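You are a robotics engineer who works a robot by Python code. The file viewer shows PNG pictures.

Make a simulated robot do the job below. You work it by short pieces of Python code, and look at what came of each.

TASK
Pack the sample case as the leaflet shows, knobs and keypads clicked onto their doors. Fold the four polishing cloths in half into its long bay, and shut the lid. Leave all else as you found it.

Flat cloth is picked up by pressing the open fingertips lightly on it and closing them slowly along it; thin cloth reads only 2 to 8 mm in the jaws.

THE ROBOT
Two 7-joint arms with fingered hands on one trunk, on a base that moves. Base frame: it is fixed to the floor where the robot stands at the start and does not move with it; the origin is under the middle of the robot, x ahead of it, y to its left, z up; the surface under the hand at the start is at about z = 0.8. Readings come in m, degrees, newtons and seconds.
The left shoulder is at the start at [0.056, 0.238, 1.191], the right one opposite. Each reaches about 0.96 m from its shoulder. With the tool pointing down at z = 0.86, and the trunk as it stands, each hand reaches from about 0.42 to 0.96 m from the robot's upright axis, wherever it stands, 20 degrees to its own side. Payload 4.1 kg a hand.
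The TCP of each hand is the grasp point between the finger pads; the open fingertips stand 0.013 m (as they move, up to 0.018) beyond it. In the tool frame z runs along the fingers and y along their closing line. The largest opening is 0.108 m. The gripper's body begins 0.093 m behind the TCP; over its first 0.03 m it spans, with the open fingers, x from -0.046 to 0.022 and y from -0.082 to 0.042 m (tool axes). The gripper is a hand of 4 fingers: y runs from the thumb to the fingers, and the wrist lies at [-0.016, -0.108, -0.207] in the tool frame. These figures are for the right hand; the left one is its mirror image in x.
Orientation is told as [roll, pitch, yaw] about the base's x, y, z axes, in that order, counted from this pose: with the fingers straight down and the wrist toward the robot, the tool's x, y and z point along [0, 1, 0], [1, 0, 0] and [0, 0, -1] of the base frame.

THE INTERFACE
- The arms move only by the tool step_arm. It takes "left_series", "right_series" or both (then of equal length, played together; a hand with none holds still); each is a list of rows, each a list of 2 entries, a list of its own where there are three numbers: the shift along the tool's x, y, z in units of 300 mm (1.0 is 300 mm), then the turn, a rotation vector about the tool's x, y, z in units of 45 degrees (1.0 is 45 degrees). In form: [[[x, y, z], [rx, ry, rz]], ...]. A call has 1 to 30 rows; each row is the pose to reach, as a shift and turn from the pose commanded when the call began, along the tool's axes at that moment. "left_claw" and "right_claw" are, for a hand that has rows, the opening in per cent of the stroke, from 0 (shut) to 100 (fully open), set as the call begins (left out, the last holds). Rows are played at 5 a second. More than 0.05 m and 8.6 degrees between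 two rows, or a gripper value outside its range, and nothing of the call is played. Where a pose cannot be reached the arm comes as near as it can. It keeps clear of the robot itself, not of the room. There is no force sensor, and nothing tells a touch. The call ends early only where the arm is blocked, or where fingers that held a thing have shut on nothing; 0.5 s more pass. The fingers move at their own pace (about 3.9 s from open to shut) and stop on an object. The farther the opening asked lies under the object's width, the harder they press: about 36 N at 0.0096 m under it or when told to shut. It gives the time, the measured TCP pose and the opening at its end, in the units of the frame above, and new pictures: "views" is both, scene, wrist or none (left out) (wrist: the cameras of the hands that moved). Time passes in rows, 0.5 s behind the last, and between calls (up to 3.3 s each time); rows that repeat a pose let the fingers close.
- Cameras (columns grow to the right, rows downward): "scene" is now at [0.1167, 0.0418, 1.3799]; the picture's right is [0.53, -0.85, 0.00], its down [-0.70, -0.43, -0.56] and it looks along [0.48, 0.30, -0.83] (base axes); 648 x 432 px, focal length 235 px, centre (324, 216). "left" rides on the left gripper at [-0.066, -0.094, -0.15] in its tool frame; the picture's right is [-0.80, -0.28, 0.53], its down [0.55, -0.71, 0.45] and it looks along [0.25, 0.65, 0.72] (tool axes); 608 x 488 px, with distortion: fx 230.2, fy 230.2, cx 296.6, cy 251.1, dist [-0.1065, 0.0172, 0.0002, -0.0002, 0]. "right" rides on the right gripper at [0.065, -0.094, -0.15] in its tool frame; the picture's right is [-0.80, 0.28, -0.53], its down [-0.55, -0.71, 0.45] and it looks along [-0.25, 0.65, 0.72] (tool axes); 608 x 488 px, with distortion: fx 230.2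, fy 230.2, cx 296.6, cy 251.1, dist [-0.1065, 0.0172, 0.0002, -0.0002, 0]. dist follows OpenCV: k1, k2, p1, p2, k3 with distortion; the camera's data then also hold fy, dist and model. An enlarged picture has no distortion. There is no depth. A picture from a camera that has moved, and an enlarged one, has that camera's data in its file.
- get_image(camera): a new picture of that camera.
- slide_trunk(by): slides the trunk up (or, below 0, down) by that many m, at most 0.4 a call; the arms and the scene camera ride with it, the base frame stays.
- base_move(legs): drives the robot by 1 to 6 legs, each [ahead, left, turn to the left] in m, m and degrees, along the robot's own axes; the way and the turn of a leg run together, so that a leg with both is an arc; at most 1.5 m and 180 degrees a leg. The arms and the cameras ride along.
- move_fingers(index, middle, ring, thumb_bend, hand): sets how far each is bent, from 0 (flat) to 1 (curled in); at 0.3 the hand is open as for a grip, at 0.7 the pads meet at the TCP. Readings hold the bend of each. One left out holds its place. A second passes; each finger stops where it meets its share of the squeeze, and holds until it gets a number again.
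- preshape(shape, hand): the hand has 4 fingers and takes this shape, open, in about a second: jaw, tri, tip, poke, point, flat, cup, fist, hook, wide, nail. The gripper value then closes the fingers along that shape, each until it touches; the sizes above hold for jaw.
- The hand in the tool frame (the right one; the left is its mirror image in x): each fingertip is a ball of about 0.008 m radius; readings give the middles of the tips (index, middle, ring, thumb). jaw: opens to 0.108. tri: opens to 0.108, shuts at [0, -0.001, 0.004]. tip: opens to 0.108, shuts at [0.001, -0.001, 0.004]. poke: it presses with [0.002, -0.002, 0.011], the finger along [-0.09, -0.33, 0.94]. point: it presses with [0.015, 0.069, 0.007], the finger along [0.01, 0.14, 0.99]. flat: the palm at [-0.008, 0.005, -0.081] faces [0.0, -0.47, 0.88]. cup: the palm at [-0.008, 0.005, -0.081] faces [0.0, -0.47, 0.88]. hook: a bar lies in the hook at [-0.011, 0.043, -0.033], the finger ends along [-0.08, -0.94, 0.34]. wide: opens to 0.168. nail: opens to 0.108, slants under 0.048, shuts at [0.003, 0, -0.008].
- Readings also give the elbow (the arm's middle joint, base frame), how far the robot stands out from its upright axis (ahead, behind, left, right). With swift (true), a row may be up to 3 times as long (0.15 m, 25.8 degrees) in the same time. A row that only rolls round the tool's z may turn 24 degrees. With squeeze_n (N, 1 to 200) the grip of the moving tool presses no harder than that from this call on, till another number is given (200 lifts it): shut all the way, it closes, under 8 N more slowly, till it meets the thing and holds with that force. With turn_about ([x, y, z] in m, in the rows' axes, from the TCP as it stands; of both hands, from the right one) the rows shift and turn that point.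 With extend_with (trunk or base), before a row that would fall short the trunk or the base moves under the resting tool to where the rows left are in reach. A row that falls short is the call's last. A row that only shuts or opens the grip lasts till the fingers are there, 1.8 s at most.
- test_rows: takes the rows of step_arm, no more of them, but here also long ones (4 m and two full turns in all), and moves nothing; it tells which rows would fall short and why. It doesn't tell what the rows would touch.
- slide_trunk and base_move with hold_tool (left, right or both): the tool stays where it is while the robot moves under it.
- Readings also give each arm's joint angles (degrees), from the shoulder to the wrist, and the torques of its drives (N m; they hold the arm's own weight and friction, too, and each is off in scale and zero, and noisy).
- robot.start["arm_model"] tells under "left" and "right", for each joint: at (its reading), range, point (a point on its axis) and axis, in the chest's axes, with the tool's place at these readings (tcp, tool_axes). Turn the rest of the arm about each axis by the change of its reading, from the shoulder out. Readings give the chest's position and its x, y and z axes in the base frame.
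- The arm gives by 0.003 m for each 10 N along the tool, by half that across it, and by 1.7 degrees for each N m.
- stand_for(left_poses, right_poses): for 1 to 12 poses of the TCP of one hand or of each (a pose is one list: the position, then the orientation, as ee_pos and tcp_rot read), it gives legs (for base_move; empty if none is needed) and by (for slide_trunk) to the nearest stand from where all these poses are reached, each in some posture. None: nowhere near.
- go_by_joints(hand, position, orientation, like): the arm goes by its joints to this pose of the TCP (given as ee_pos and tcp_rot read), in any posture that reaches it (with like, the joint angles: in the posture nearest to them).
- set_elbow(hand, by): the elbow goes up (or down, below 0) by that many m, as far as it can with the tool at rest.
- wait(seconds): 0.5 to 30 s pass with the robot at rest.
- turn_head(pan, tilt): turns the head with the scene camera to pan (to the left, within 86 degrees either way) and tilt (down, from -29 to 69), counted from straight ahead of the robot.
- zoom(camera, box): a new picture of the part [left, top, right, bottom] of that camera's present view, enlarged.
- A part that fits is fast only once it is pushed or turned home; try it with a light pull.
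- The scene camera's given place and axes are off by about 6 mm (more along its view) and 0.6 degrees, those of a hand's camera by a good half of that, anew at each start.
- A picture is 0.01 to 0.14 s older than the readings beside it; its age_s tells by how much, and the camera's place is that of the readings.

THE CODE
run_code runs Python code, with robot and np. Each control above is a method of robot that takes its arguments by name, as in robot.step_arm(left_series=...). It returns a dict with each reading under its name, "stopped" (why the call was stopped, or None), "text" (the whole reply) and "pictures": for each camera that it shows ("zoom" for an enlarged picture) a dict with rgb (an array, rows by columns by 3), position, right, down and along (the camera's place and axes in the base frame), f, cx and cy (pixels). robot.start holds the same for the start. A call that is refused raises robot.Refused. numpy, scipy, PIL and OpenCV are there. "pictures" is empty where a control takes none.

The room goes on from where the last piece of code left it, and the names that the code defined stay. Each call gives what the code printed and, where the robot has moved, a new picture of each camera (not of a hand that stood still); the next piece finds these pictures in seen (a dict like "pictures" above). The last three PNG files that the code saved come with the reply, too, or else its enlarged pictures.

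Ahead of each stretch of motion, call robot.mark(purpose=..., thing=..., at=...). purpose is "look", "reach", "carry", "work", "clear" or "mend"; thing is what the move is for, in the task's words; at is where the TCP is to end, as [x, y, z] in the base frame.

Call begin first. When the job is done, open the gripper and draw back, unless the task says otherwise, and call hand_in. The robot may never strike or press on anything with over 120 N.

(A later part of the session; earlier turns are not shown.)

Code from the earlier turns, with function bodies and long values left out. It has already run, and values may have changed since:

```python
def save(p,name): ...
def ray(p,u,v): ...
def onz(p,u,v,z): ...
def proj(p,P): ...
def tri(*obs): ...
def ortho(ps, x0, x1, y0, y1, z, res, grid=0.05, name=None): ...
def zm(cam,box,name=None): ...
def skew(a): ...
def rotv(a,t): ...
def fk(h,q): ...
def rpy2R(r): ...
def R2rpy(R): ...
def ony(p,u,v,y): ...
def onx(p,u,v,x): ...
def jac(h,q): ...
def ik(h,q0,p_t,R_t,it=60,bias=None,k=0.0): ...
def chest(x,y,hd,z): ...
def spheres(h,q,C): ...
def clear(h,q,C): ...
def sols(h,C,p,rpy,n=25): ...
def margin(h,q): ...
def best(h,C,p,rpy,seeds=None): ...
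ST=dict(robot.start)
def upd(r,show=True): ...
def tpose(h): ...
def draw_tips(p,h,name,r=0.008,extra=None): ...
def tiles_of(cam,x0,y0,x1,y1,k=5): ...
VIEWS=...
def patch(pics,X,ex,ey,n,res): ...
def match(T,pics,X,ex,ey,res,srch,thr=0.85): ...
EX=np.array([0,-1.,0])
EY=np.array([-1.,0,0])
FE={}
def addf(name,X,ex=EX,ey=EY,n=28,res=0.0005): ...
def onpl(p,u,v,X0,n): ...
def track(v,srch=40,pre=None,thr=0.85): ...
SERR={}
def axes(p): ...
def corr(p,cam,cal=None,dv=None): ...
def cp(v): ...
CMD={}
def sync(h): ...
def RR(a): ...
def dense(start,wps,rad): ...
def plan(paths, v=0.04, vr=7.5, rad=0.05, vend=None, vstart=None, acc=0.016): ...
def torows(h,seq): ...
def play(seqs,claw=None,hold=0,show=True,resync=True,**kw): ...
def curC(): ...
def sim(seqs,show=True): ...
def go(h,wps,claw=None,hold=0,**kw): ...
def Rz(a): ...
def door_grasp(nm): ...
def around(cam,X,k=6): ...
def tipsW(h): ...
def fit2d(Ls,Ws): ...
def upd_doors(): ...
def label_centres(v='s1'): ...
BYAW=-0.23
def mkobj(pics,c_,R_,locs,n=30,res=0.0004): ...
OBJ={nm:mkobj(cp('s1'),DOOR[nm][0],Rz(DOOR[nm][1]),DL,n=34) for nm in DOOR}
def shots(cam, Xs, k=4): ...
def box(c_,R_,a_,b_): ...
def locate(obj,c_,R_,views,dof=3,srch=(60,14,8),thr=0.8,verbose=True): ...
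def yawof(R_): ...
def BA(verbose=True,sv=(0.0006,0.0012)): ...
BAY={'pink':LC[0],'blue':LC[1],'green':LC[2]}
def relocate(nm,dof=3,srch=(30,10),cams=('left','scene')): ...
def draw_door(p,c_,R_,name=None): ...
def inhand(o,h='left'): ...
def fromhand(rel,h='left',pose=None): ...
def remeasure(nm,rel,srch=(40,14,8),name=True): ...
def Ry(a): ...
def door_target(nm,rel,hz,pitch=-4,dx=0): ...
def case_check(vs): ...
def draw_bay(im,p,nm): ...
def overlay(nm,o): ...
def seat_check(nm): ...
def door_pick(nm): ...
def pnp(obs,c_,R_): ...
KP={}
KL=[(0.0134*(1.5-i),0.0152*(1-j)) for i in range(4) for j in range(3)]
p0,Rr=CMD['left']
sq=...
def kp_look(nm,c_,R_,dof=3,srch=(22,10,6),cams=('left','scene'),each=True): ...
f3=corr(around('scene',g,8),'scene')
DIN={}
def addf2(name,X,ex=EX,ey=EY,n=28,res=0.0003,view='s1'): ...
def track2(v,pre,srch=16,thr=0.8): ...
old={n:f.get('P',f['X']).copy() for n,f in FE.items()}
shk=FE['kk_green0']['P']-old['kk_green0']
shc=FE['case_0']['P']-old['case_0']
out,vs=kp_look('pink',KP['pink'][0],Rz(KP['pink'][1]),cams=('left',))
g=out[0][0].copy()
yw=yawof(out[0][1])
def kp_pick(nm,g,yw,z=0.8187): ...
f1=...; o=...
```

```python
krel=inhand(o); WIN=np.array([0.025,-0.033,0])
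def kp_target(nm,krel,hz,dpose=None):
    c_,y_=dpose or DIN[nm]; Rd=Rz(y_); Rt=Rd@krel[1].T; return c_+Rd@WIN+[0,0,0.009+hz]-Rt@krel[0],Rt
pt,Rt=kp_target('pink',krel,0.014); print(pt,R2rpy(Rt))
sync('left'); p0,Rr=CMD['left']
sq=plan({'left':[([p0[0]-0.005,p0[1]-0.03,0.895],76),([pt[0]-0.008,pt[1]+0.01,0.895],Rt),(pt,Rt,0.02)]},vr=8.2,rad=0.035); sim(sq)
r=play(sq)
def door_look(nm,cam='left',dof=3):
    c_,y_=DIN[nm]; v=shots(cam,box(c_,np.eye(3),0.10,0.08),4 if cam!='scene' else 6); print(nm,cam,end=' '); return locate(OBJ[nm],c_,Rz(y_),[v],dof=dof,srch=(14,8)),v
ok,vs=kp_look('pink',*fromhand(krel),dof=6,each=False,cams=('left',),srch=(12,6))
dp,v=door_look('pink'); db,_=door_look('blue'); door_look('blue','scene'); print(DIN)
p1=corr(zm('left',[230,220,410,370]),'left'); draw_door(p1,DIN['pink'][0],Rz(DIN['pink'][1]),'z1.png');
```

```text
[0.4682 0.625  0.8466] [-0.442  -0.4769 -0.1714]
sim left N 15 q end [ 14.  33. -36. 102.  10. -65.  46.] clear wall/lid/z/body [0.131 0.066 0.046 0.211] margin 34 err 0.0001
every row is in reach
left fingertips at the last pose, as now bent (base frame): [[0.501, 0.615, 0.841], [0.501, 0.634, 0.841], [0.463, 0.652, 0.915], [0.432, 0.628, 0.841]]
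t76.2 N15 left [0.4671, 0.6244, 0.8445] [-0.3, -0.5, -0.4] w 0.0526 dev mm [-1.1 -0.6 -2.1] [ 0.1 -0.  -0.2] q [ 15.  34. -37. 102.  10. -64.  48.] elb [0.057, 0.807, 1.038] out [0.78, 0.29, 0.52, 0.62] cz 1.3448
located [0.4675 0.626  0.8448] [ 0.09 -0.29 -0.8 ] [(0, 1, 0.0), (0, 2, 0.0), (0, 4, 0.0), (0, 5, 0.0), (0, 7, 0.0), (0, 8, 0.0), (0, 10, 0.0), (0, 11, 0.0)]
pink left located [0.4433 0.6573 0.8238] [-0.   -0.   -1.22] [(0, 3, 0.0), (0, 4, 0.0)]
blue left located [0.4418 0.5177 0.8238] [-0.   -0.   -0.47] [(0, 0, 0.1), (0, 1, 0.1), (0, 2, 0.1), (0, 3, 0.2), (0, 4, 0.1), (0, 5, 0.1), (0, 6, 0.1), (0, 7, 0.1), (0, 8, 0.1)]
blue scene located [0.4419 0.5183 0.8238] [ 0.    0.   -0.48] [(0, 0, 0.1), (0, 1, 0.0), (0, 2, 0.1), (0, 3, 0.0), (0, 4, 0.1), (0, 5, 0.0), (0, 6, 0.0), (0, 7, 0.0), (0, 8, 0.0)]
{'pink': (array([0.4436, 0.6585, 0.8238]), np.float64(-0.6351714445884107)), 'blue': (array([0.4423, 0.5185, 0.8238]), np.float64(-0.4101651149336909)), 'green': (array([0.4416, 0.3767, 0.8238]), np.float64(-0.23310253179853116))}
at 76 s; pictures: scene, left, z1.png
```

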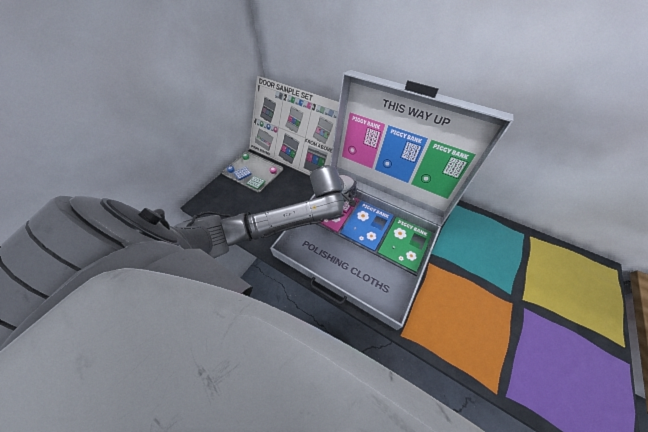

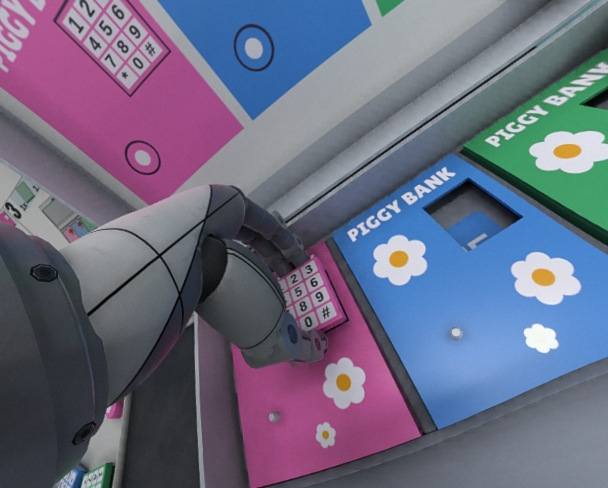

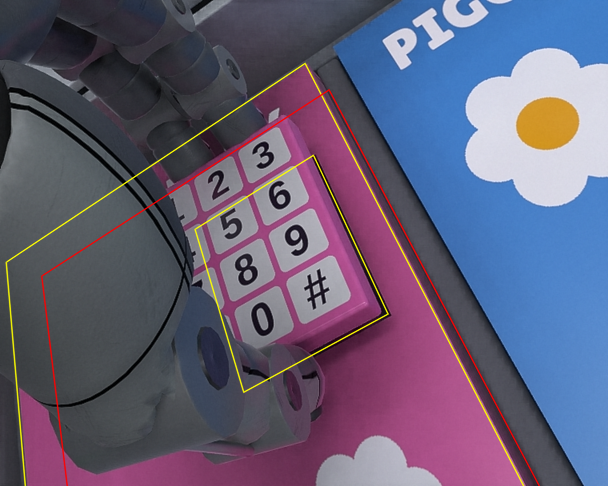

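```python
def kp_err(nm,ok,refnm,dref):
    # window centre as this hand picture sees it, from the door found by the scene camera and the offset of a neighbour door
    offs=dref[0]-DIN[refnm][0]; W=DIN[nm][0]+Rz(DIN[nm][1])@WIN+offs; e=W-ok[0]; ey=DIN[nm][1]+(yawof(dref[1])-DIN[refnm][1])-yawof(ok[1])
    print('to go mm',np.round(e*1e3,1),'yaw',round(ey,2)); return e,ey
e,ey=kp_err('pink',ok,'blue',db)
sync('left'); p0,Rr=CMD['left']
r=go('left',[(p0+[e[0],e[1],-0.003],Rz(ey)@Rr)],v=0.003)
ok,vs=kp_look('pink',*fromhand(inhand(ok,'left') if False else krel),dof=6,each=False,cams=('left',),srch=(12,6))
db,_=door_look('blue'); e,ey=kp_err('pink',ok,'blue',db)
p1=corr(zm('left',[270,240,370,350]),'left'); draw_door(p1,DIN['pink'][0]+db[0]-DIN['blue'][0],Rz(DIN['pink'][1]),'z1.png');
```

```text
to go mm [  0.2  -1.6 -20.9] yaw 0.1
t77.1 N2 left [0.4679, 0.6226, 0.8414] [-0.3, -0.5, -0.3] w 0.0526 dev mm [ 0.6 -0.2 -0.1] [-0. -0.  0.] q [ 15.  34. -37. 102.   9. -64.  48.] elb [0.057, 0.805, 1.036] out [0.78, 0.29, 0.52, 0.62] cz 1.3448
located [0.4684 0.6242 0.8417] [ 0.07 -0.3  -0.76] [(0, 1, 0.0), (0, 2, 0.0), (0, 4, 0.0), (0, 5, 0.0), (0, 7, 0.0), (0, 8, 0.0), (0, 10, 0.0), (0, 11, 0.0)]
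blue left located [0.4424 0.5177 0.8238] [-0.  -0.  -0.5] [(0, 0, 0.1), (0, 1, 0.1), (0, 2, 0.1), (0, 3, 0.4), (0, 5, 0.1), (0, 6, 0.1), (0, 7, 0.1), (0, 8, 0.2)]
to go mm [ -0.1   0.3 -17.8] yaw 0.03
at 77 s; pictures: scene, left, z1.png
```

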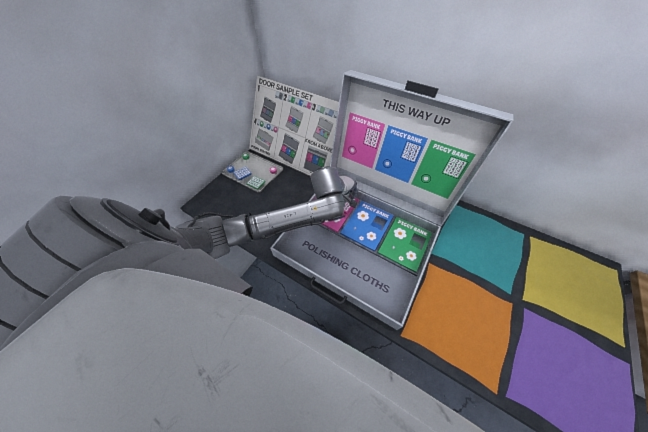

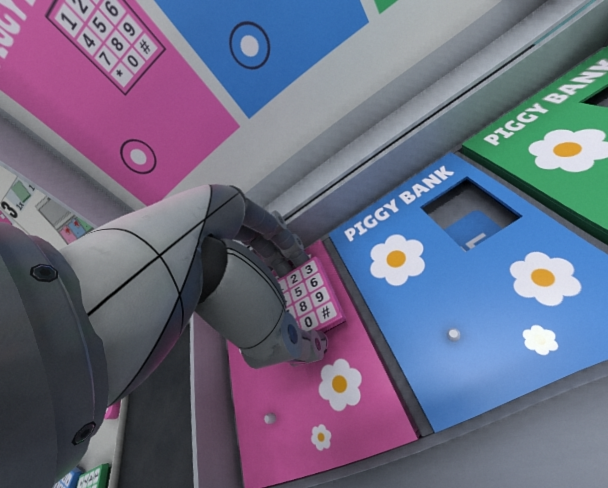

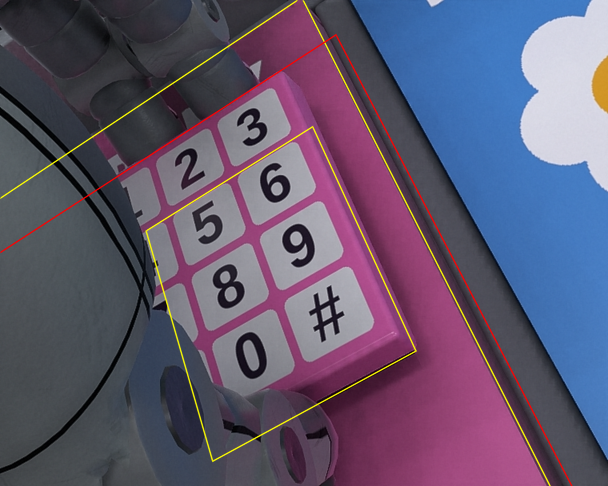

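```python
p0,Rr=CMD['left']
r=go('left',[(p0+[0,0.0002,-0.007],Rr)],v=0.003)
ok,vs=kp_look('pink',*fromhand(krel),dof=6,each=False,cams=('left',),srch=(12,6))
db,_=door_look('blue'); e,ey=kp_err('pink',ok,'blue',db); print(ST['left_fingertips'])
p1=corr(zm('left',[270,240,370,350]),'left'); save(p1,'z1.png')
```

```text
t78.2 N3 left [0.4676, 0.6227, 0.836] [-0.3, -0.5, -0.3] w 0.0527 dev mm [ 0.3 -0.3  1.5] [-0. -0.  0.] q [ 15.  34. -37. 101.   9. -63.  48.] elb [0.056, 0.803, 1.035] out [0.78, 0.29, 0.51, 0.62] cz 1.3449
located [0.468  0.6244 0.8363] [ 0.07 -0.14 -0.79] [(0, 1, 0.0), (0, 2, 0.0), (0, 4, 0.0), (0, 5, 0.0), (0, 7, 0.0), (0, 8, 0.0), (0, 10, 0.0), (0, 11, 0.0)]
blue left located [0.4422 0.5179 0.8238] [-0.   -0.   -0.51] [(0, 0, 0.1), (0, 1, 0.1), (0, 2, 0.1), (0, 3, 0.3), (0, 5, 0.1), (0, 6, 0.1), (0, 7, 0.1), (0, 8, 0.2)]
to go mm [  0.1   0.3 -12.5] yaw 0.06
[[-0.0097, 0.0339, 0.0049], [0.009, 0.0345, 0.005], [0.0264, -0.0043, -0.0705], [0.0032, -0.0343, 0.0024]]
at 78 s; pictures: scene, left, z1.png
```

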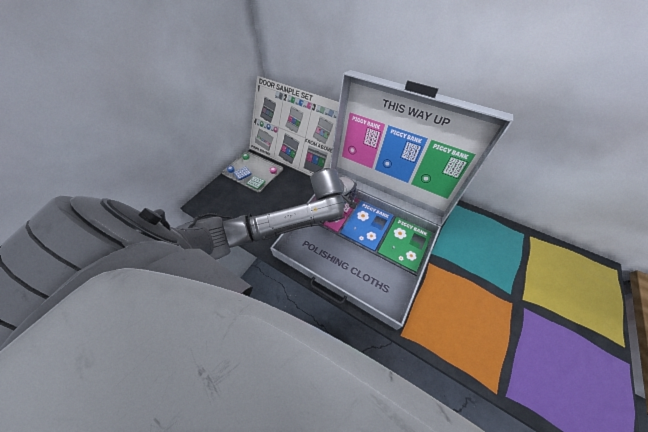

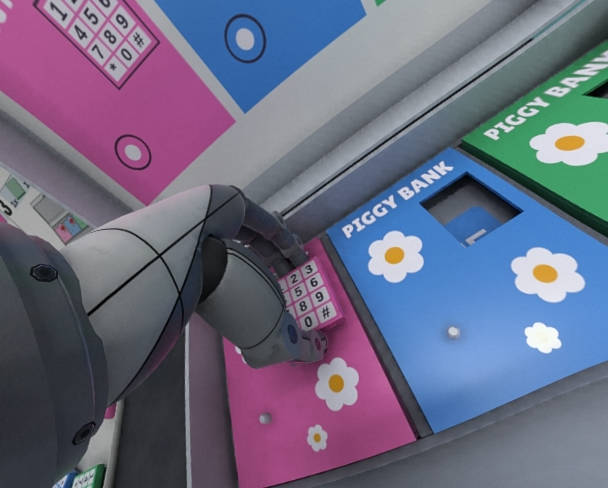

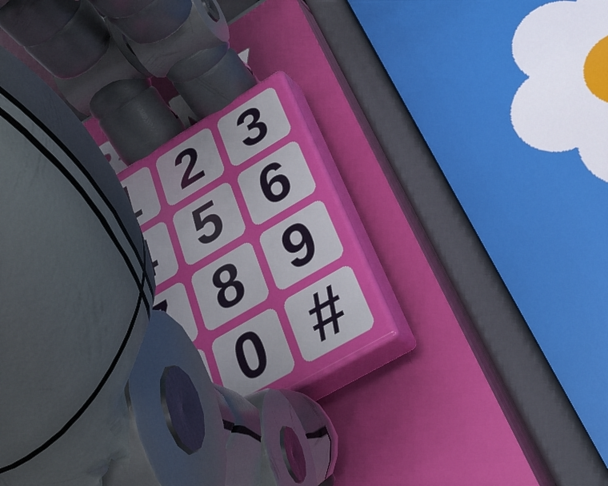

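```python
sync('left'); p0,Rr=CMD['left']; PK=p0.copy()
robot.mark(purpose='work',thing='pink keypad',at=list(p0+[0,0,0.004]))
r=play({'left':[(p0,Rr),(p0+[0,0,0.001],Rr),(p0+[0,0,0.008],Rr),(p0+[0,0,0.016],Rr),(p0+[0,0,0.019],Rr)]},claw=59)
ok,vs=kp_look('pink',ok[0],ok[1],dof=6,each=False,cams=('left',),srch=(22,12,6))
db,_=door_look('blue'); e,ey=kp_err('pink',ok,'blue',db)
p1=corr(zm('left',[280,250,390,360]),'left'); save(p1,'z1.png')
```

```text
t81.0 N5 left [0.4677, 0.6234, 0.8532] [-0.3, -0.5, -0.3] w 0.064 dev mm [ 0.1  0.7 -1.8] [0. 0. 0.] q [ 15.  35. -37. 103.  10. -66.  47.] elb [0.059, 0.808, 1.039] out [0.78, 0.29, 0.52, 0.62] cz 1.3448
located [0.4686 0.6249 0.8344] [-0.16  0.29  0.11] [(0, 0, 0.0), (0, 1, 0.0), (0, 2, 0.0), (0, 3, 0.0), (0, 4, 0.0), (0, 5, 0.0), (0, 7, 0.0), (0, 8, 0.0), (0, 10, 0.0), (0, 11, 0.0)]
blue left located [0.4423 0.5179 0.8238] [-0.   -0.   -0.51] [(0, 0, 0.1), (0, 1, 0.1), (0, 2, 0.2), (0, 3, 0.2), (0, 4, 0.2), (0, 5, 0.1), (0, 6, 0.1), (0, 7, 0.1), (0, 8, 0.1)]
to go mm [ -0.4  -0.3 -10.5] yaw -0.84
at 81 s; pictures: scene, left, z1.png
```

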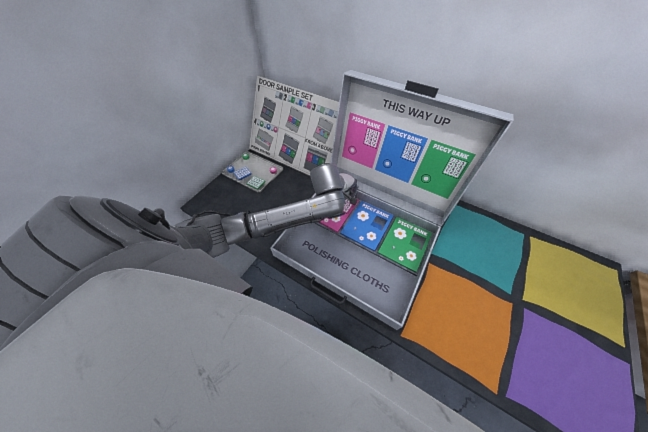

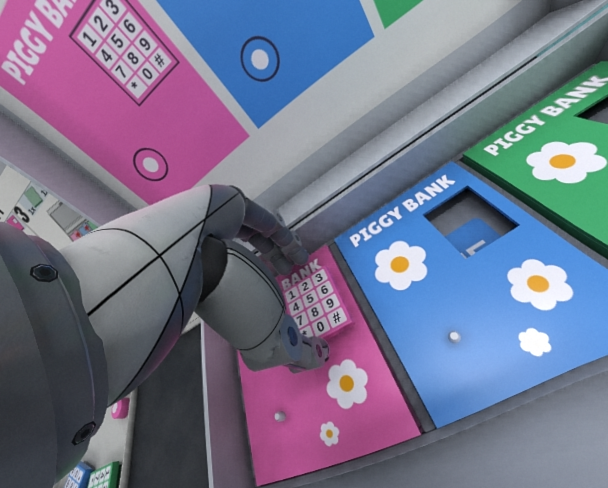

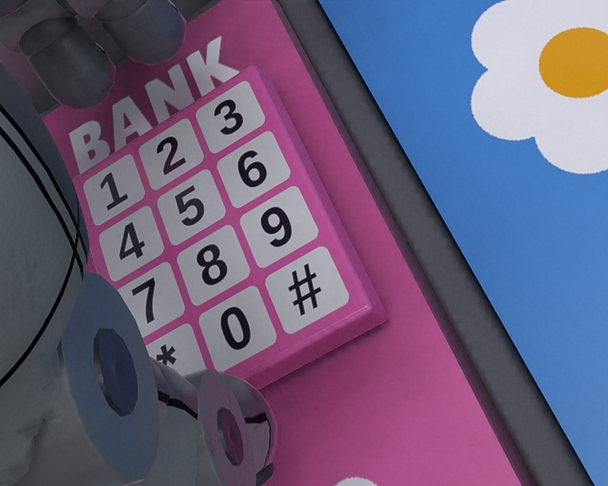

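```python
sync('left'); p0,Rr=CMD['left']; KC=ok[0].copy()
pc=np.array([KC[0]-0.002,KC[1]-0.001,p0[2]])
r=play({'left':[(pc,Rr)]*6},claw=8,squeeze_n=36); print(ST['left_fingertips'])
r=go('left',[(np.r_[pc[:2],0.848],Rr,0.006),(np.r_[pc[:2],0.8375],Rr,0.003)],rad=0.001,hold=1); print(ST['left_fingertips'],ST['left_joint torques'])
ok2,vs=kp_look('pink',ok[0],ok[1],dof=4,each=False,cams=('left',),srch=(16,8,6))
db,_=door_look('blue')
if ok2: kp_err('pink',ok2,'blue',db)
p1=corr(zm('left',[270,240,370,350]),'left'); save(p1,'z1.png')
```

```text
t82.7 N6 left [0.4663, 0.6241, 0.8526] [-0.3, -0.5, -0.3] w 0.0101 dev mm [-0.3  0.2 -0.6] [0. 0. 0.] q [ 15.  35. -37. 104.  10. -66.  47.] elb [0.057, 0.808, 1.039] out [0.78, 0.29, 0.52, 0.62] cz 1.3448
[[-0.0085, 0.0105, 0.0043], [0.009, 0.0109, 0.0037], [0.0271, -0.0079, -0.0601], [0.0, -0.0138, 0.0031]]
t84.1 N6 left [0.4672, 0.6237, 0.8458] [-0.3, -0.8, -0.4] w 0.0104 dev mm [ 0.6 -0.2  8.3] [-0.  -0.3 -0.1] q [ 15.  34. -37. 102.  10. -64.  47.] elb [0.057, 0.805, 1.037] out [0.78, 0.29, 0.52, 0.62] cz 1.345
[[-0.0085, 0.0105, 0.0043], [0.0084, 0.0119, 0.0041], [0.0271, -0.0079, -0.0601], [0.0007, -0.0135, 0.0033]] [6.57, 6.5, 1.38, 2.5, 0.66, -0.38, -0.03]
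located [0.4674 0.624  0.8354] [-0.16  0.29  0.49] [(0, 8, 0.0), (0, 11, 0.0)]
blue left located [0.4422 0.518  0.8238] [-0.   -0.   -0.51] [(0, 0, 0.1), (0, 1, 0.1), (0, 2, 0.2), (0, 3, 0.3), (0, 4, 0.2), (0, 5, 0.1), (0, 6, 0.1), (0, 7, 0.1), (0, 8, 0.2)]
to go mm [  0.8   0.7 -11.5] yaw -1.22
at 84 s; pictures: scene, left, z1.png
```

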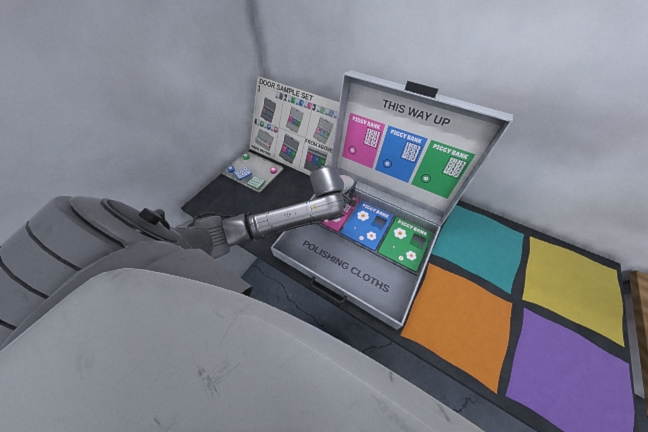

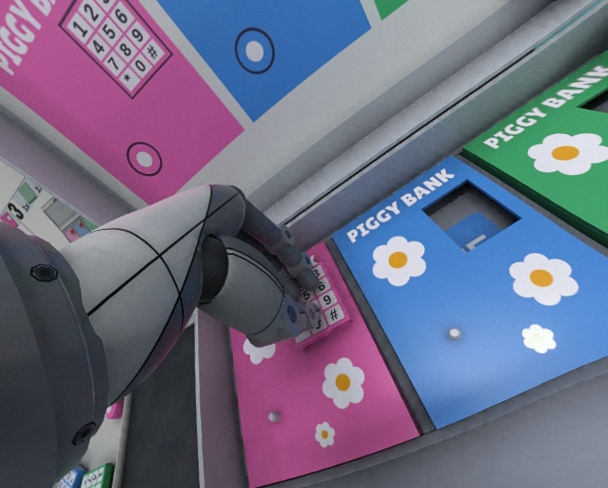

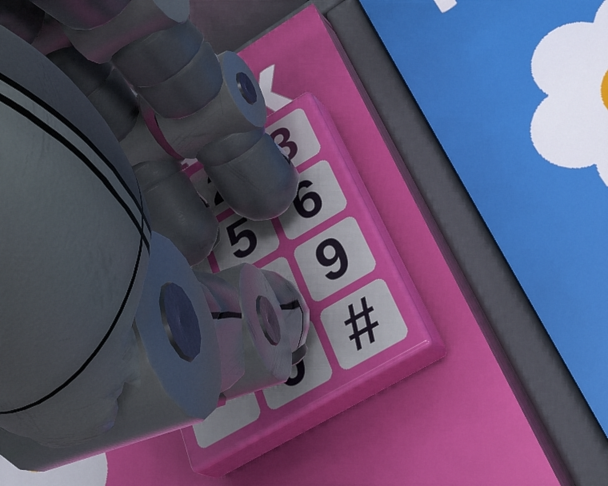

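```python
p0,Rr=CMD['left']
r=go('left',[(p0+[0,0,-0.0062],Rr)],v=0.002,hold=1); print(ST['left_fingertips'],ST['left_joint torques'])
ok2,vs=kp_look('pink',ok[0],ok[1],dof=3,each=False,cams=('left',),srch=(16,8,6))
db,_=door_look('blue')
if ok2: kp_err('pink',ok2,'blue',db)
p1=corr(zm('left',[270,240,370,350]),'left'); save(p1,'z1.png')
p2=corr(zm('left',[300,300,360,350]),'left'); save(p2,'z2.png')
```

```text
t85.6 N5 left [0.4673, 0.6237, 0.8449] [-0.4, -0.5, -0.6] w 0.0133 dev mm [ 0.7 -0.2 13.6] [-0.1  0.  -0.3] q [ 15.  34. -37. 101.  10. -64.  47.] elb [0.059, 0.805, 1.037] out [0.78, 0.29, 0.52, 0.62] cz 1.3449
[[-0.0086, 0.0112, 0.0039], [0.0084, 0.0119, 0.0041], [0.0271, -0.0079, -0.0601], [-0.0001, -0.0145, 0.0035]] [2.32, 6.12, -1.86, -0.72, 1.71, -0.57, -0.11]
located [0.4676 0.6242 0.8344] [-0.16  0.29  0.63] [(0, 8, 0.0), (0, 11, 0.0)]
blue left located [0.442  0.5178 0.8238] [-0.   -0.   -0.52] [(0, 0, 0.1), (0, 1, 0.1), (0, 2, 0.2), (0, 3, 0.3), (0, 4, 0.2), (0, 5, 0.1), (0, 6, 0.1), (0, 7, 0.1), (0, 8, 0.2)]
to go mm [  0.4   0.4 -10.5] yaw -1.37
at 86 s; pictures: scene, z1.png, z2.png
```

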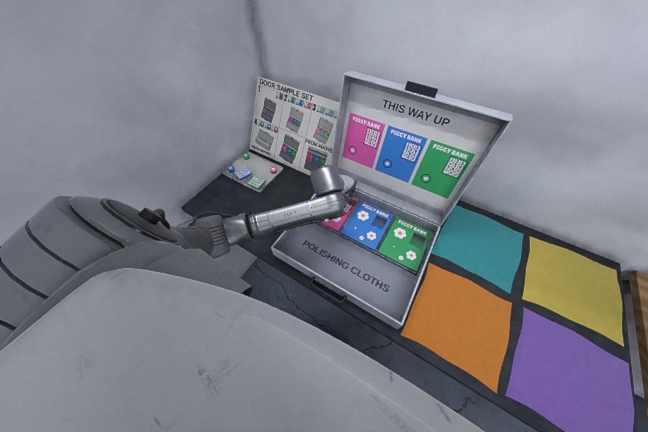

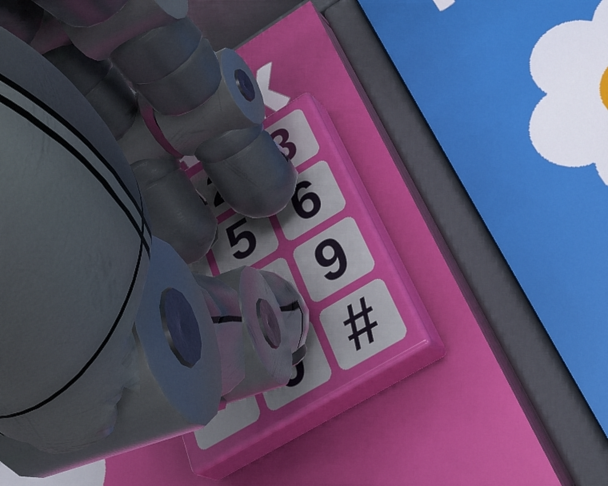

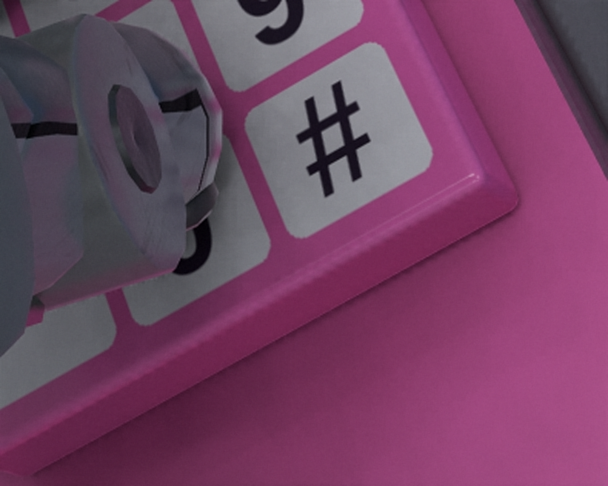

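```python
p0,Rr=CMD['left']
up=np.array([PK[0]+0.0005,PK[1]+0.0005,0.853])
r=play({'left':[(p0+[0,0,0.008],Rr),(np.r_[p0[:2],0.848],Rr),(up,Rr)]+[(up,Rr)]*5},claw=61)
print(ST['left_fingertips'])
ok3,vs=kp_look('pink',ok[0],ok[1],dof=6,each=False,cams=('left',),srch=(16,8,6))
db,_=door_look('blue'); kp_err('pink',ok3,'blue',db)
p1=corr(zm('left',[280,250,390,360]),'left'); save(p1,'z1.png')
```

```text
t87.2 N8 left [0.4677, 0.624, 0.8531] [-0.3, -0.5, -0.3] w 0.0652 dev mm [-0.4  0.8  0.1] [-0. -0. -0.] q [ 15.  34. -36. 103.  10. -66.  47.] elb [0.058, 0.807, 1.038] out [0.78, 0.29, 0.52, 0.62] cz 1.3448
[[-0.0099, 0.0407, 0.0038], [0.0098, 0.0413, 0.0041], [0.0271, -0.0079, -0.0601], [0.004, -0.0422, 0.0025]]
located [0.4688 0.6247 0.8332] [-0.23  0.11  0.22] [(0, 0, 0.0), (0, 1, 0.0), (0, 2, 0.0), (0, 3, 0.0), (0, 4, 0.0), (0, 5, 0.0), (0, 6, 0.0), (0, 7, 0.0), (0, 8, 0.0), (0, 10, 0.0), (0, 11, 0.0)]
blue left located [0.4423 0.5179 0.8238] [-0.   -0.   -0.52] [(0, 0, 0.1), (0, 1, 0.1), (0, 2, 0.2), (0, 3, 0.3), (0, 4, 0.2), (0, 5, 0.1), (0, 6, 0.1), (0, 7, 0.1), (0, 8, 0.2)]
to go mm [-0.6 -0.1 -9.3] yaw -0.96
at 87 s; pictures: scene, left, z1.png
```

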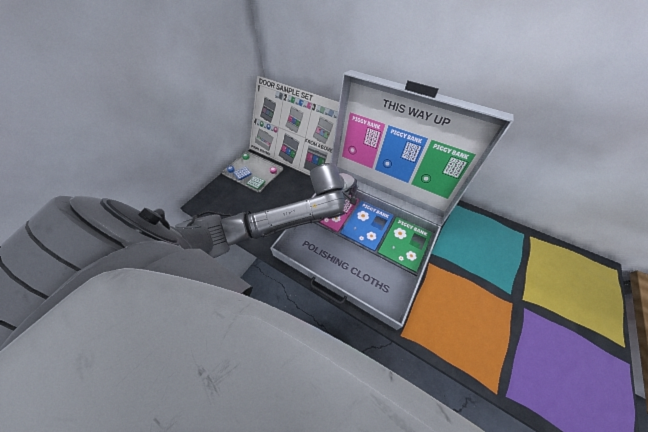

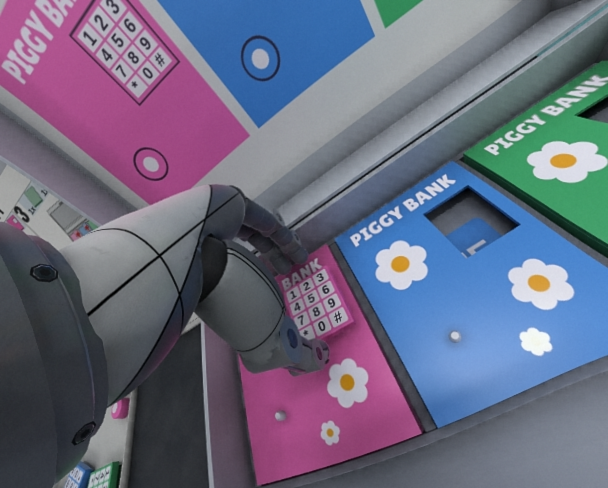

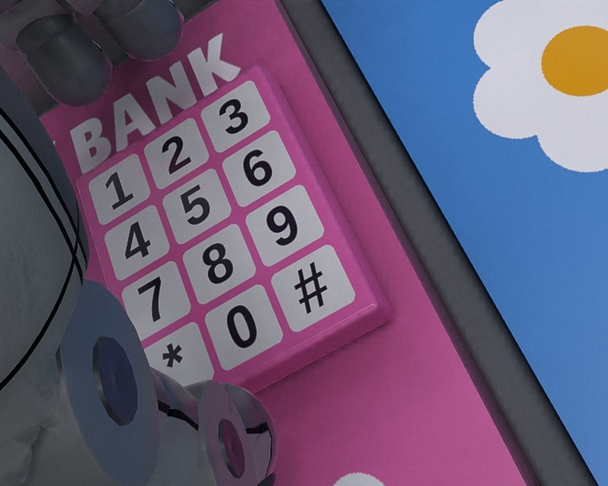

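```python
def pull_test(nm,pg,Rg,refnm,lift=0.004):
    robot.mark(purpose='work',thing=nm+' keypad',at=list(pg))
    go('left',[(pg,Rg)],v=0.009)
    play({'left':[CMD['left']]},claw=30,squeeze_n=10)
    go('left',[(pg+[0,0,lift+0.0007],Rg)],v=0.003); print(ST['left_fingertips'])
sync('left'); pg=np.array([0.4686,0.6235,0.8343]); Rg=rpy2R([-0.3,-1.6,0.2])
pull_test('pink',pg,Rg,'blue')
ok4,vs=kp_look('pink',ok3[0]+[0,0,0.004],ok3[1],dof=6,each=False,cams=('left',),srch=(16,8,6))
db,_=door_look('blue'); dp,_=door_look('pink')
p1=corr(zm('left',[230,220,450,488]),'left'); draw_door(p1,DIN['pink'][0]+db[0]-DIN['blue'][0],Rz(DIN['pink'][1]),'z1.png');
p2=corr(zm('left',[290,280,370,350]),'left'); save(p2,'z2.png')
```

```text
t88.2 N3 left [0.4684, 0.6229, 0.8362] [-0.1, -1.4, 0.1] w 0.0648 dev mm [-0.2 -0.6  1.9] [ 0.2  0.2 -0.1] q [ 15.  34. -37. 101.   8. -63.  48.] elb [0.054, 0.802, 1.034] out [0.78, 0.29, 0.51, 0.62] cz 1.3453
t89.5 N1 left [0.4686, 0.6229, 0.8365] [-0.1, -1.2, 0.2] w 0.0535 dev mm [ 0.  -0.6  2.2] [0.2 0.4 0. ] q [ 15.  34. -37. 101.   8. -63.  48.] elb [0.055, 0.802, 1.034] out [0.78, 0.29, 0.51, 0.62] cz 1.3451
t90.4 N2 left [0.4687, 0.6234, 0.8386] [-0.1, -1.4, 0.2] w 0.0532 dev mm [ 0.1 -0.1 -0.4] [0.2 0.2 0. ] q [ 15.  34. -37. 101.   8. -63.  48.] elb [0.054, 0.803, 1.034] out [0.78, 0.29, 0.51, 0.62] cz 1.3451
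[[-0.0096, 0.0338, 0.0041], [0.0085, 0.0348, 0.0046], [0.0269, -0.0044, -0.0714], [0.0023, -0.0347, 0.0029]]
located [0.4691 0.6248 0.8347] [-0.17 -0.49 -0.05] [(0, 1, 0.0), (0, 2, 0.0), (0, 4, 0.0), (0, 5, 0.0), (0, 7, 0.0), (0, 8, 0.0), (0, 10, 0.1), (0, 11, 0.0)]
blue left located [0.4424 0.5177 0.8238] [-0.   -0.   -0.62] [(0, 0, 0.1), (0, 1, 0.2), (0, 2, 0.1), (0, 5, 0.1), (0, 6, 0.1), (0, 7, 0.1), (0, 8, 0.2)]
pink left located [0.4447 0.6582 0.8238] [ 0.    0.   -1.16] [(0, 3, 0.0), (0, 4, 0.0)]
at 90 s; pictures: scene, left, z1.png, z2.png
```

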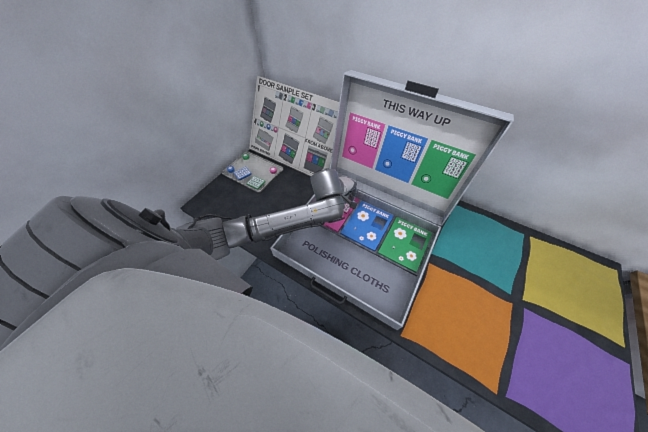

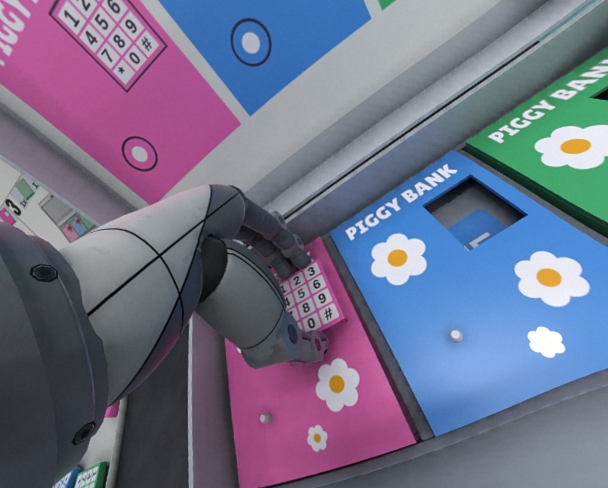

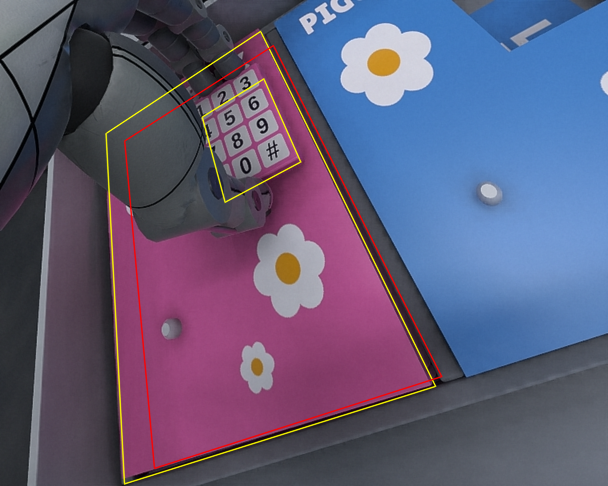

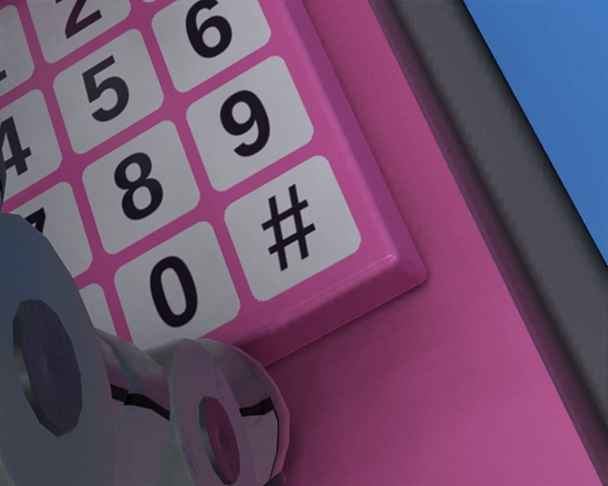

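```python
p0,Rr=CMD['left']; r=go('left',[(p0+[0,0,0.0035],Rr)],v=0.003)
ok4,vs=kp_look('pink',ok4[0]+[0,0,0.0035],ok4[1],dof=6,each=False,cams=('left',),srch=(16,8,6))
c_,y_=DIN['pink']; vv=[shots(cm,box(c_,np.eye(3),0.10,0.08),4 if cm!='scene' else 6) for cm in('left','scene')]
locate(OBJ['pink'],c_+[0,0,0.003],Rz(y_),vv,dof=6,srch=(14,8))
p1=corr(zm('left',[230,220,450,488]),'left'); draw_door(p1,DIN['pink'][0]+db[0]-DIN['blue'][0],Rz(DIN['pink'][1]),'z1.png');
p2=corr(zm('left',[290,280,370,350]),'left'); save(p2,'z2.png')
p3=corr(around('scene',c_,10),'scene'); draw_door(p3,DIN['pink'][0],Rz(DIN['pink'][1]),'z3.png');
```

```text
t91.3 N2 left [0.4688, 0.6231, 0.8419] [-0.2, -1.5, 0.2] w 0.0531 dev mm [ 0.2 -0.4 -0.6] [0.1 0.1 0. ] q [ 15.  34. -37. 102.   8. -64.  48.] elb [0.055, 0.803, 1.035] out [0.78, 0.29, 0.51, 0.62] cz 1.3451
located [0.4692 0.6246 0.8381] [-0.01 -0.7   0.02] [(0, 1, 0.0), (0, 2, 0.0), (0, 4, 0.0), (0, 5, 0.0), (0, 7, 0.0), (0, 8, 0.0), (0, 10, 0.1), (0, 11, 0.0)]
located [0.4449 0.658  0.8271] [ 0.01  0.07 -1.02] [(0, 3, 0.0), (0, 4, 0.0)]
at 91 s; pictures: scene, left, z1.png, z2.png, z3.png
```

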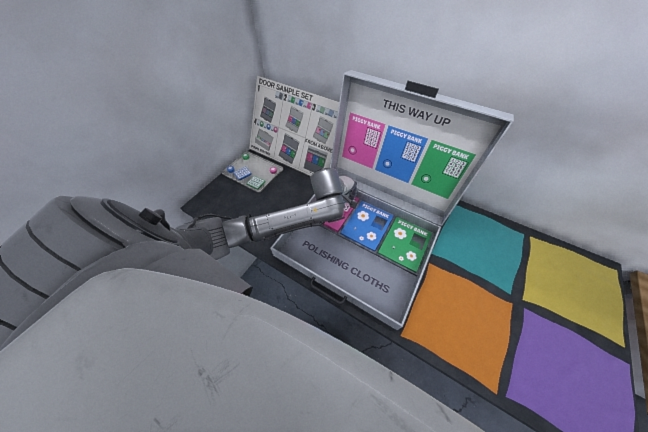

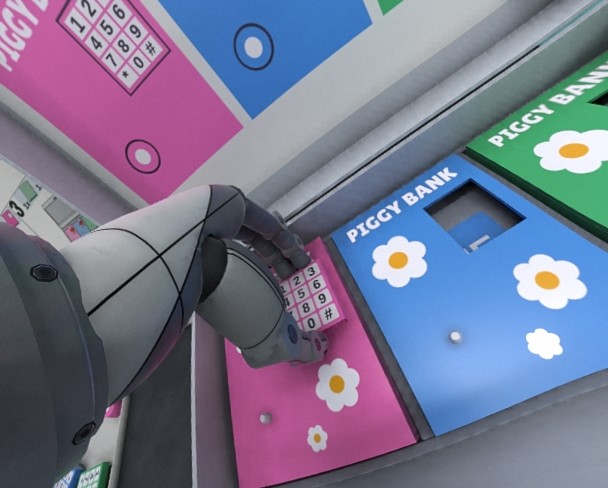

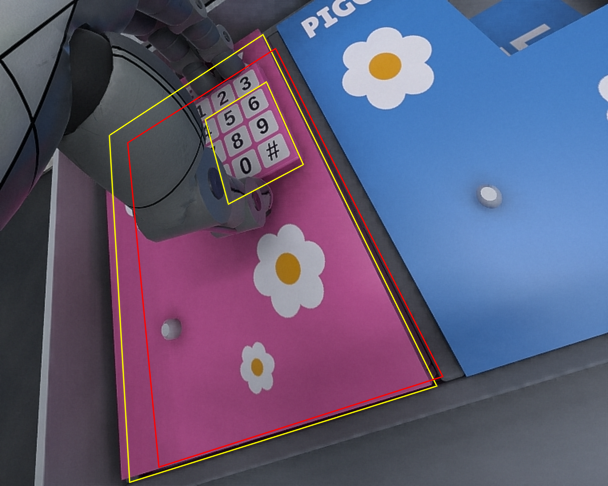

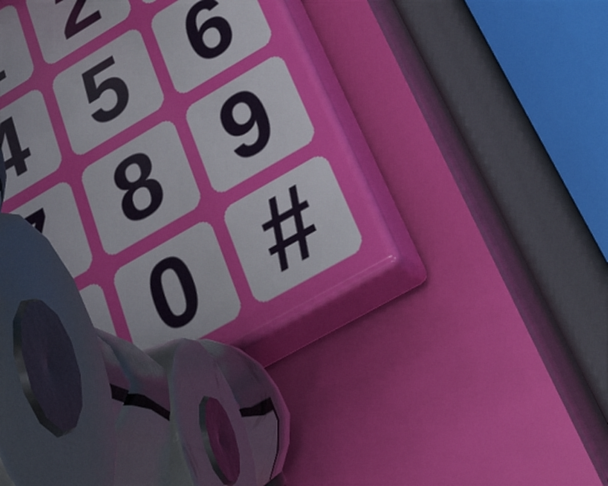

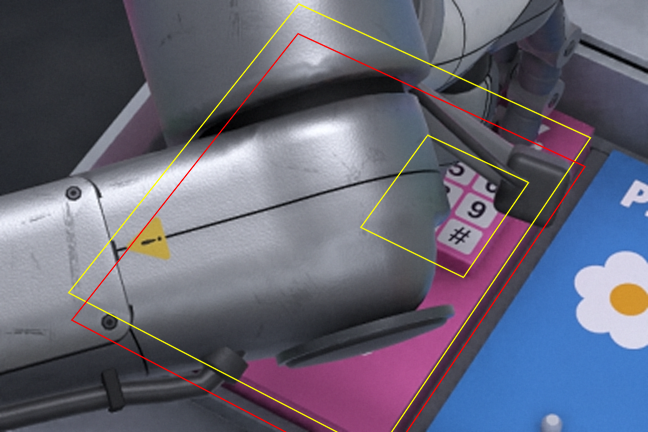

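```python
p0,Rr=CMD['left']; r=go('left',[(np.r_[p0[:2],0.8366],Rr)],v=0.004)
TS=shots('scene',box(np.array([0.44,1.05,0.82]),np.eye(3),0.10,0.12),8)
for nm in('blue','green'):
    o=locate(OBJ['k'+nm],KP[nm][0],Rz(KP[nm][1]),[TS],dof=3,srch=(20,6)); KP[nm]=(o[0],yawof(o[1]))
sync('left'); p0,Rr=CMD['left']; g=KP['blue'][0]; yw=KP['blue'][1]-90
sq=plan({'left':[(p0+[0,0,0.0015],Rr,0.001),(p0+[0,0,0.028],Rr,0.02),([p0[0]-0.01,p0[1]+0.03,0.897],6),([g[0],g[1]-0.01,0.89],yw),([g[0],g[1],0.845],yw,0.025)]},rad=0.03,vr=8.2,vstart=0.001); sim(sq)
def simchain(h,chain,q0=None,C_=None,**kw):
    # chain of waypoint lists, from the commanded pose; prints clearances
    C_=C_ or curC(); q=np.array(ST[h+'_joint angles']) if q0 is None else q0; keep=CMD[h]
    for wps in chain:
        s=plan({h:wps},**kw)[h]; cs=[];mg=[];er=[]
        for p,R in s:
            q,e=ik(h,q,C_[1].T@(p-C_[0]),C_[1].T@R); cs.append(clear(h,q,C_)); mg.append(margin(h,q)); er.append(e)
        print('N',len(s),'q',q.round(0),'wall/lid/z/body',np.min(cs,0).round(3),'margin',round(min(mg)),'err',round(max(er),4)); CMD[h]=s[-1]
    CMD[h]=keep; return q
gg=KP['green'][0]
simchain('left',[[([p0[0]-0.01,p0[1]+0.03,0.897],6),([g[0],g[1]-0.01,0.89],yw),([g[0],g[1],0.82],yw)],[([g[0],g[1]-0.03,0.895],60),([0.43,0.76,0.90],-15),([0.46,0.495,0.895],-90),([0.467,0.485,0.836],-90)],[([0.46,0.5,0.895],-85),([gg[0],gg[1],0.89],2),([gg[0]+0.015,gg[1],0.82],2)],[([gg[0]+0.015,gg[1]-0.03,0.895],5),([0.44,0.36,0.895],90),([0.467,0.344,0.836],90)]]);
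```

```text
t92.2 N2 left [0.4685, 0.6233, 0.8367] [-0.2, -1.3, 0.2] w 0.0531 dev mm [-0.1 -0.2  0.1] [0.1 0.3 0. ] q [ 14.  34. -37. 101.   8. -63.  48.] elb [0.054, 0.802, 1.034] out [0.78, 0.29, 0.51, 0.62] cz 1.3452
located [0.4079 1.0792 0.819 ] [  0.     0.   159.35] [(0, 0, 0.0), (0, 1, 0.0), (0, 2, 0.0), (0, 3, 0.0), (0, 4, 0.0), (0, 5, 0.0), (0, 6, 0.0), (0, 7, 0.0), (0, 8, 0.0), (0, 9, 0.0), (0, 10, 0.0), (0, 11, 0.0)]
located [0.3953 0.996  0.819 ] [  0.    -0.   -87.95] [(0, 0, 0.0), (0, 1, 0.0), (0, 2, 0.0), (0, 3, 0.0), (0, 4, 0.0), (0, 5, 0.0), (0, 6, 0.0), (0, 7, 0.0), (0, 8, 0.0), (0, 9, 0.0), (0, 10, 0.0), (0, 11, 0.0)]
sim left N 18 q end [ 11.  45.  -7.  69.  11. -67.  74.] clear wall/lid/z/body [0.088 0.074 0.037 0.211] margin 35 err 0.0
every row is in reach
left fingertips at the last pose, as now bent (base frame): [[0.428, 1.107, 0.841], [0.41, 1.114, 0.841], [0.379, 1.084, 0.916], [0.391, 1.047, 0.842]]
N 16 q [ 12.  44.  -9.  65.  10. -63.  74.] wall/lid/z/body [0.088 0.078 0.02  0.214] margin 35 err 0.0
N 26 q [ 42.  36. -55.  85.  83. -57. -51.] wall/lid/z/body [0.092 0.027 0.032 0.287] margin 34 err 0.0
N 18 q [  6.  63. -28.  79.  57. -30.  13.] wall/lid/z/body [0.124 0.032 0.02  0.29 ] margin 38 err 0.0
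N 21 q [  47.  -21.  -28.   34.  -16. -106.  134.] wall/lid/z/body [0.13  0.023 0.032 0.076] margin 2 err 0.0335
at 92 s; pictures: scene, left, 771_zoom.png
```

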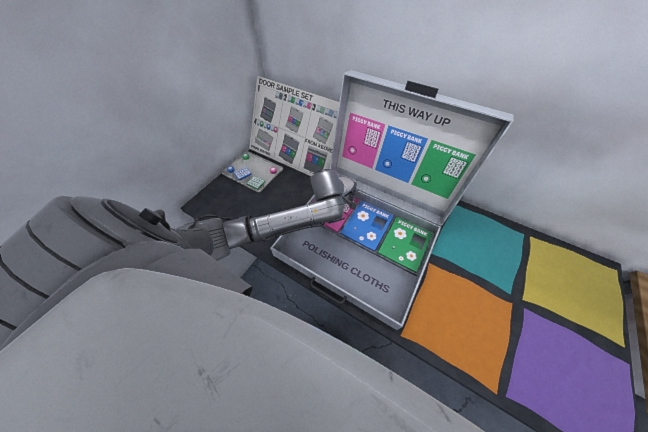

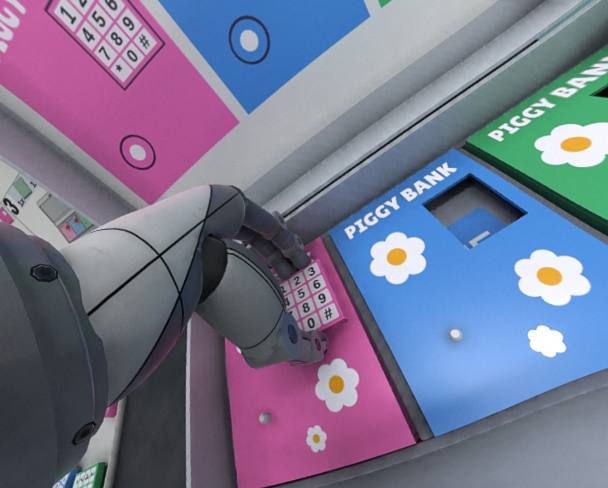

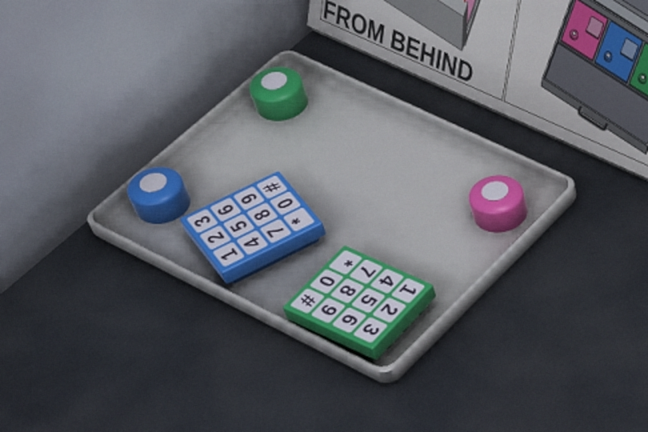

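```python
robot.mark(purpose='reach',thing='blue keypad',at=[g[0],g[1],0.819])
sq=plan({'left':[(p0+[0,0,0.028],Rr,0.02),([p0[0]-0.01,p0[1]+0.03,0.897],6),([g[0],g[1]-0.01,0.89],yw),([g[0],g[1],0.845],yw,0.025)]},rad=0.03,vr=8.2,vstart=0.003)
sq['left']=[(p0,Rr)]*2+sq['left']
r=play(sq,claw=58); print(ST['left_fingertips'])
out,vs=kp_look('blue',KP['blue'][0],Rz(KP['blue'][1]),cams=('left',))
f1=corr(zm('left',[220,200,420,400]),'left'); draw_tips(f1,'left','z1.png')
for nm in BAY:
    o,_=door_look(nm,'scene'); DIN[nm]=(o[0],yawof(o[1]))
```

```text
t97.9 N19 left [0.4068, 1.0785, 0.8453] [-0.4, -0.2, 69.6] w 0.0621 dev mm [-1.1 -0.7  0.3] [ 0.  -0.4  0.2] q [ 10.  45.  -7.  71.  10. -68.  74.] elb [0.028, 0.877, 1.084] out [0.78, 0.29, 0.78, 0.62] cz 1.3461
[[-0.0107, 0.0386, 0.004], [0.0089, 0.0394, 0.0038], [0.0279, -0.0083, -0.0605], [0.0045, -0.0398, 0.0036]]
left located [0.4093 1.079  0.819 ] [ -0.    -0.   159.38] [(0, 1, 0.1), (0, 2, 0.0), (0, 3, 0.0), (0, 4, 0.0), (0, 5, 0.0), (0, 6, 0.1), (0, 7, 0.0), (0, 8, 0.1), (0, 9, 0.0), (0, 10, 0.0), (0, 11, 0.1)]
pink scene located [0.444  0.6585 0.8238] [-0.    0.   -1.09] [(0, 0, 0.0), (0, 1, 0.0), (0, 2, 0.0), (0, 3, 0.0), (0, 4, 0.0), (0, 5, 0.0), (0, 6, 0.0)]
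blue scene located [0.4422 0.5182 0.8238] [ 0.    0.   -0.53] [(0, 0, 0.1), (0, 1, 0.0), (0, 2, 0.1), (0, 3, 0.0), (0, 4, 0.0), (0, 5, 0.0), (0, 6, 0.0), (0, 7, 0.0), (0, 8, 0.0)]
green scene located [0.4412 0.3762 0.8238] [ 0.    0.   -0.39] [(0, 0, 0.1), (0, 1, 0.0), (0, 2, 0.1), (0, 3, 0.0), (0, 4, 0.0), (0, 5, 0.0), (0, 6, 0.0), (0, 7, 0.0), (0, 8, 0.0)]
at 98 s; pictures: scene, left, z1.png
```

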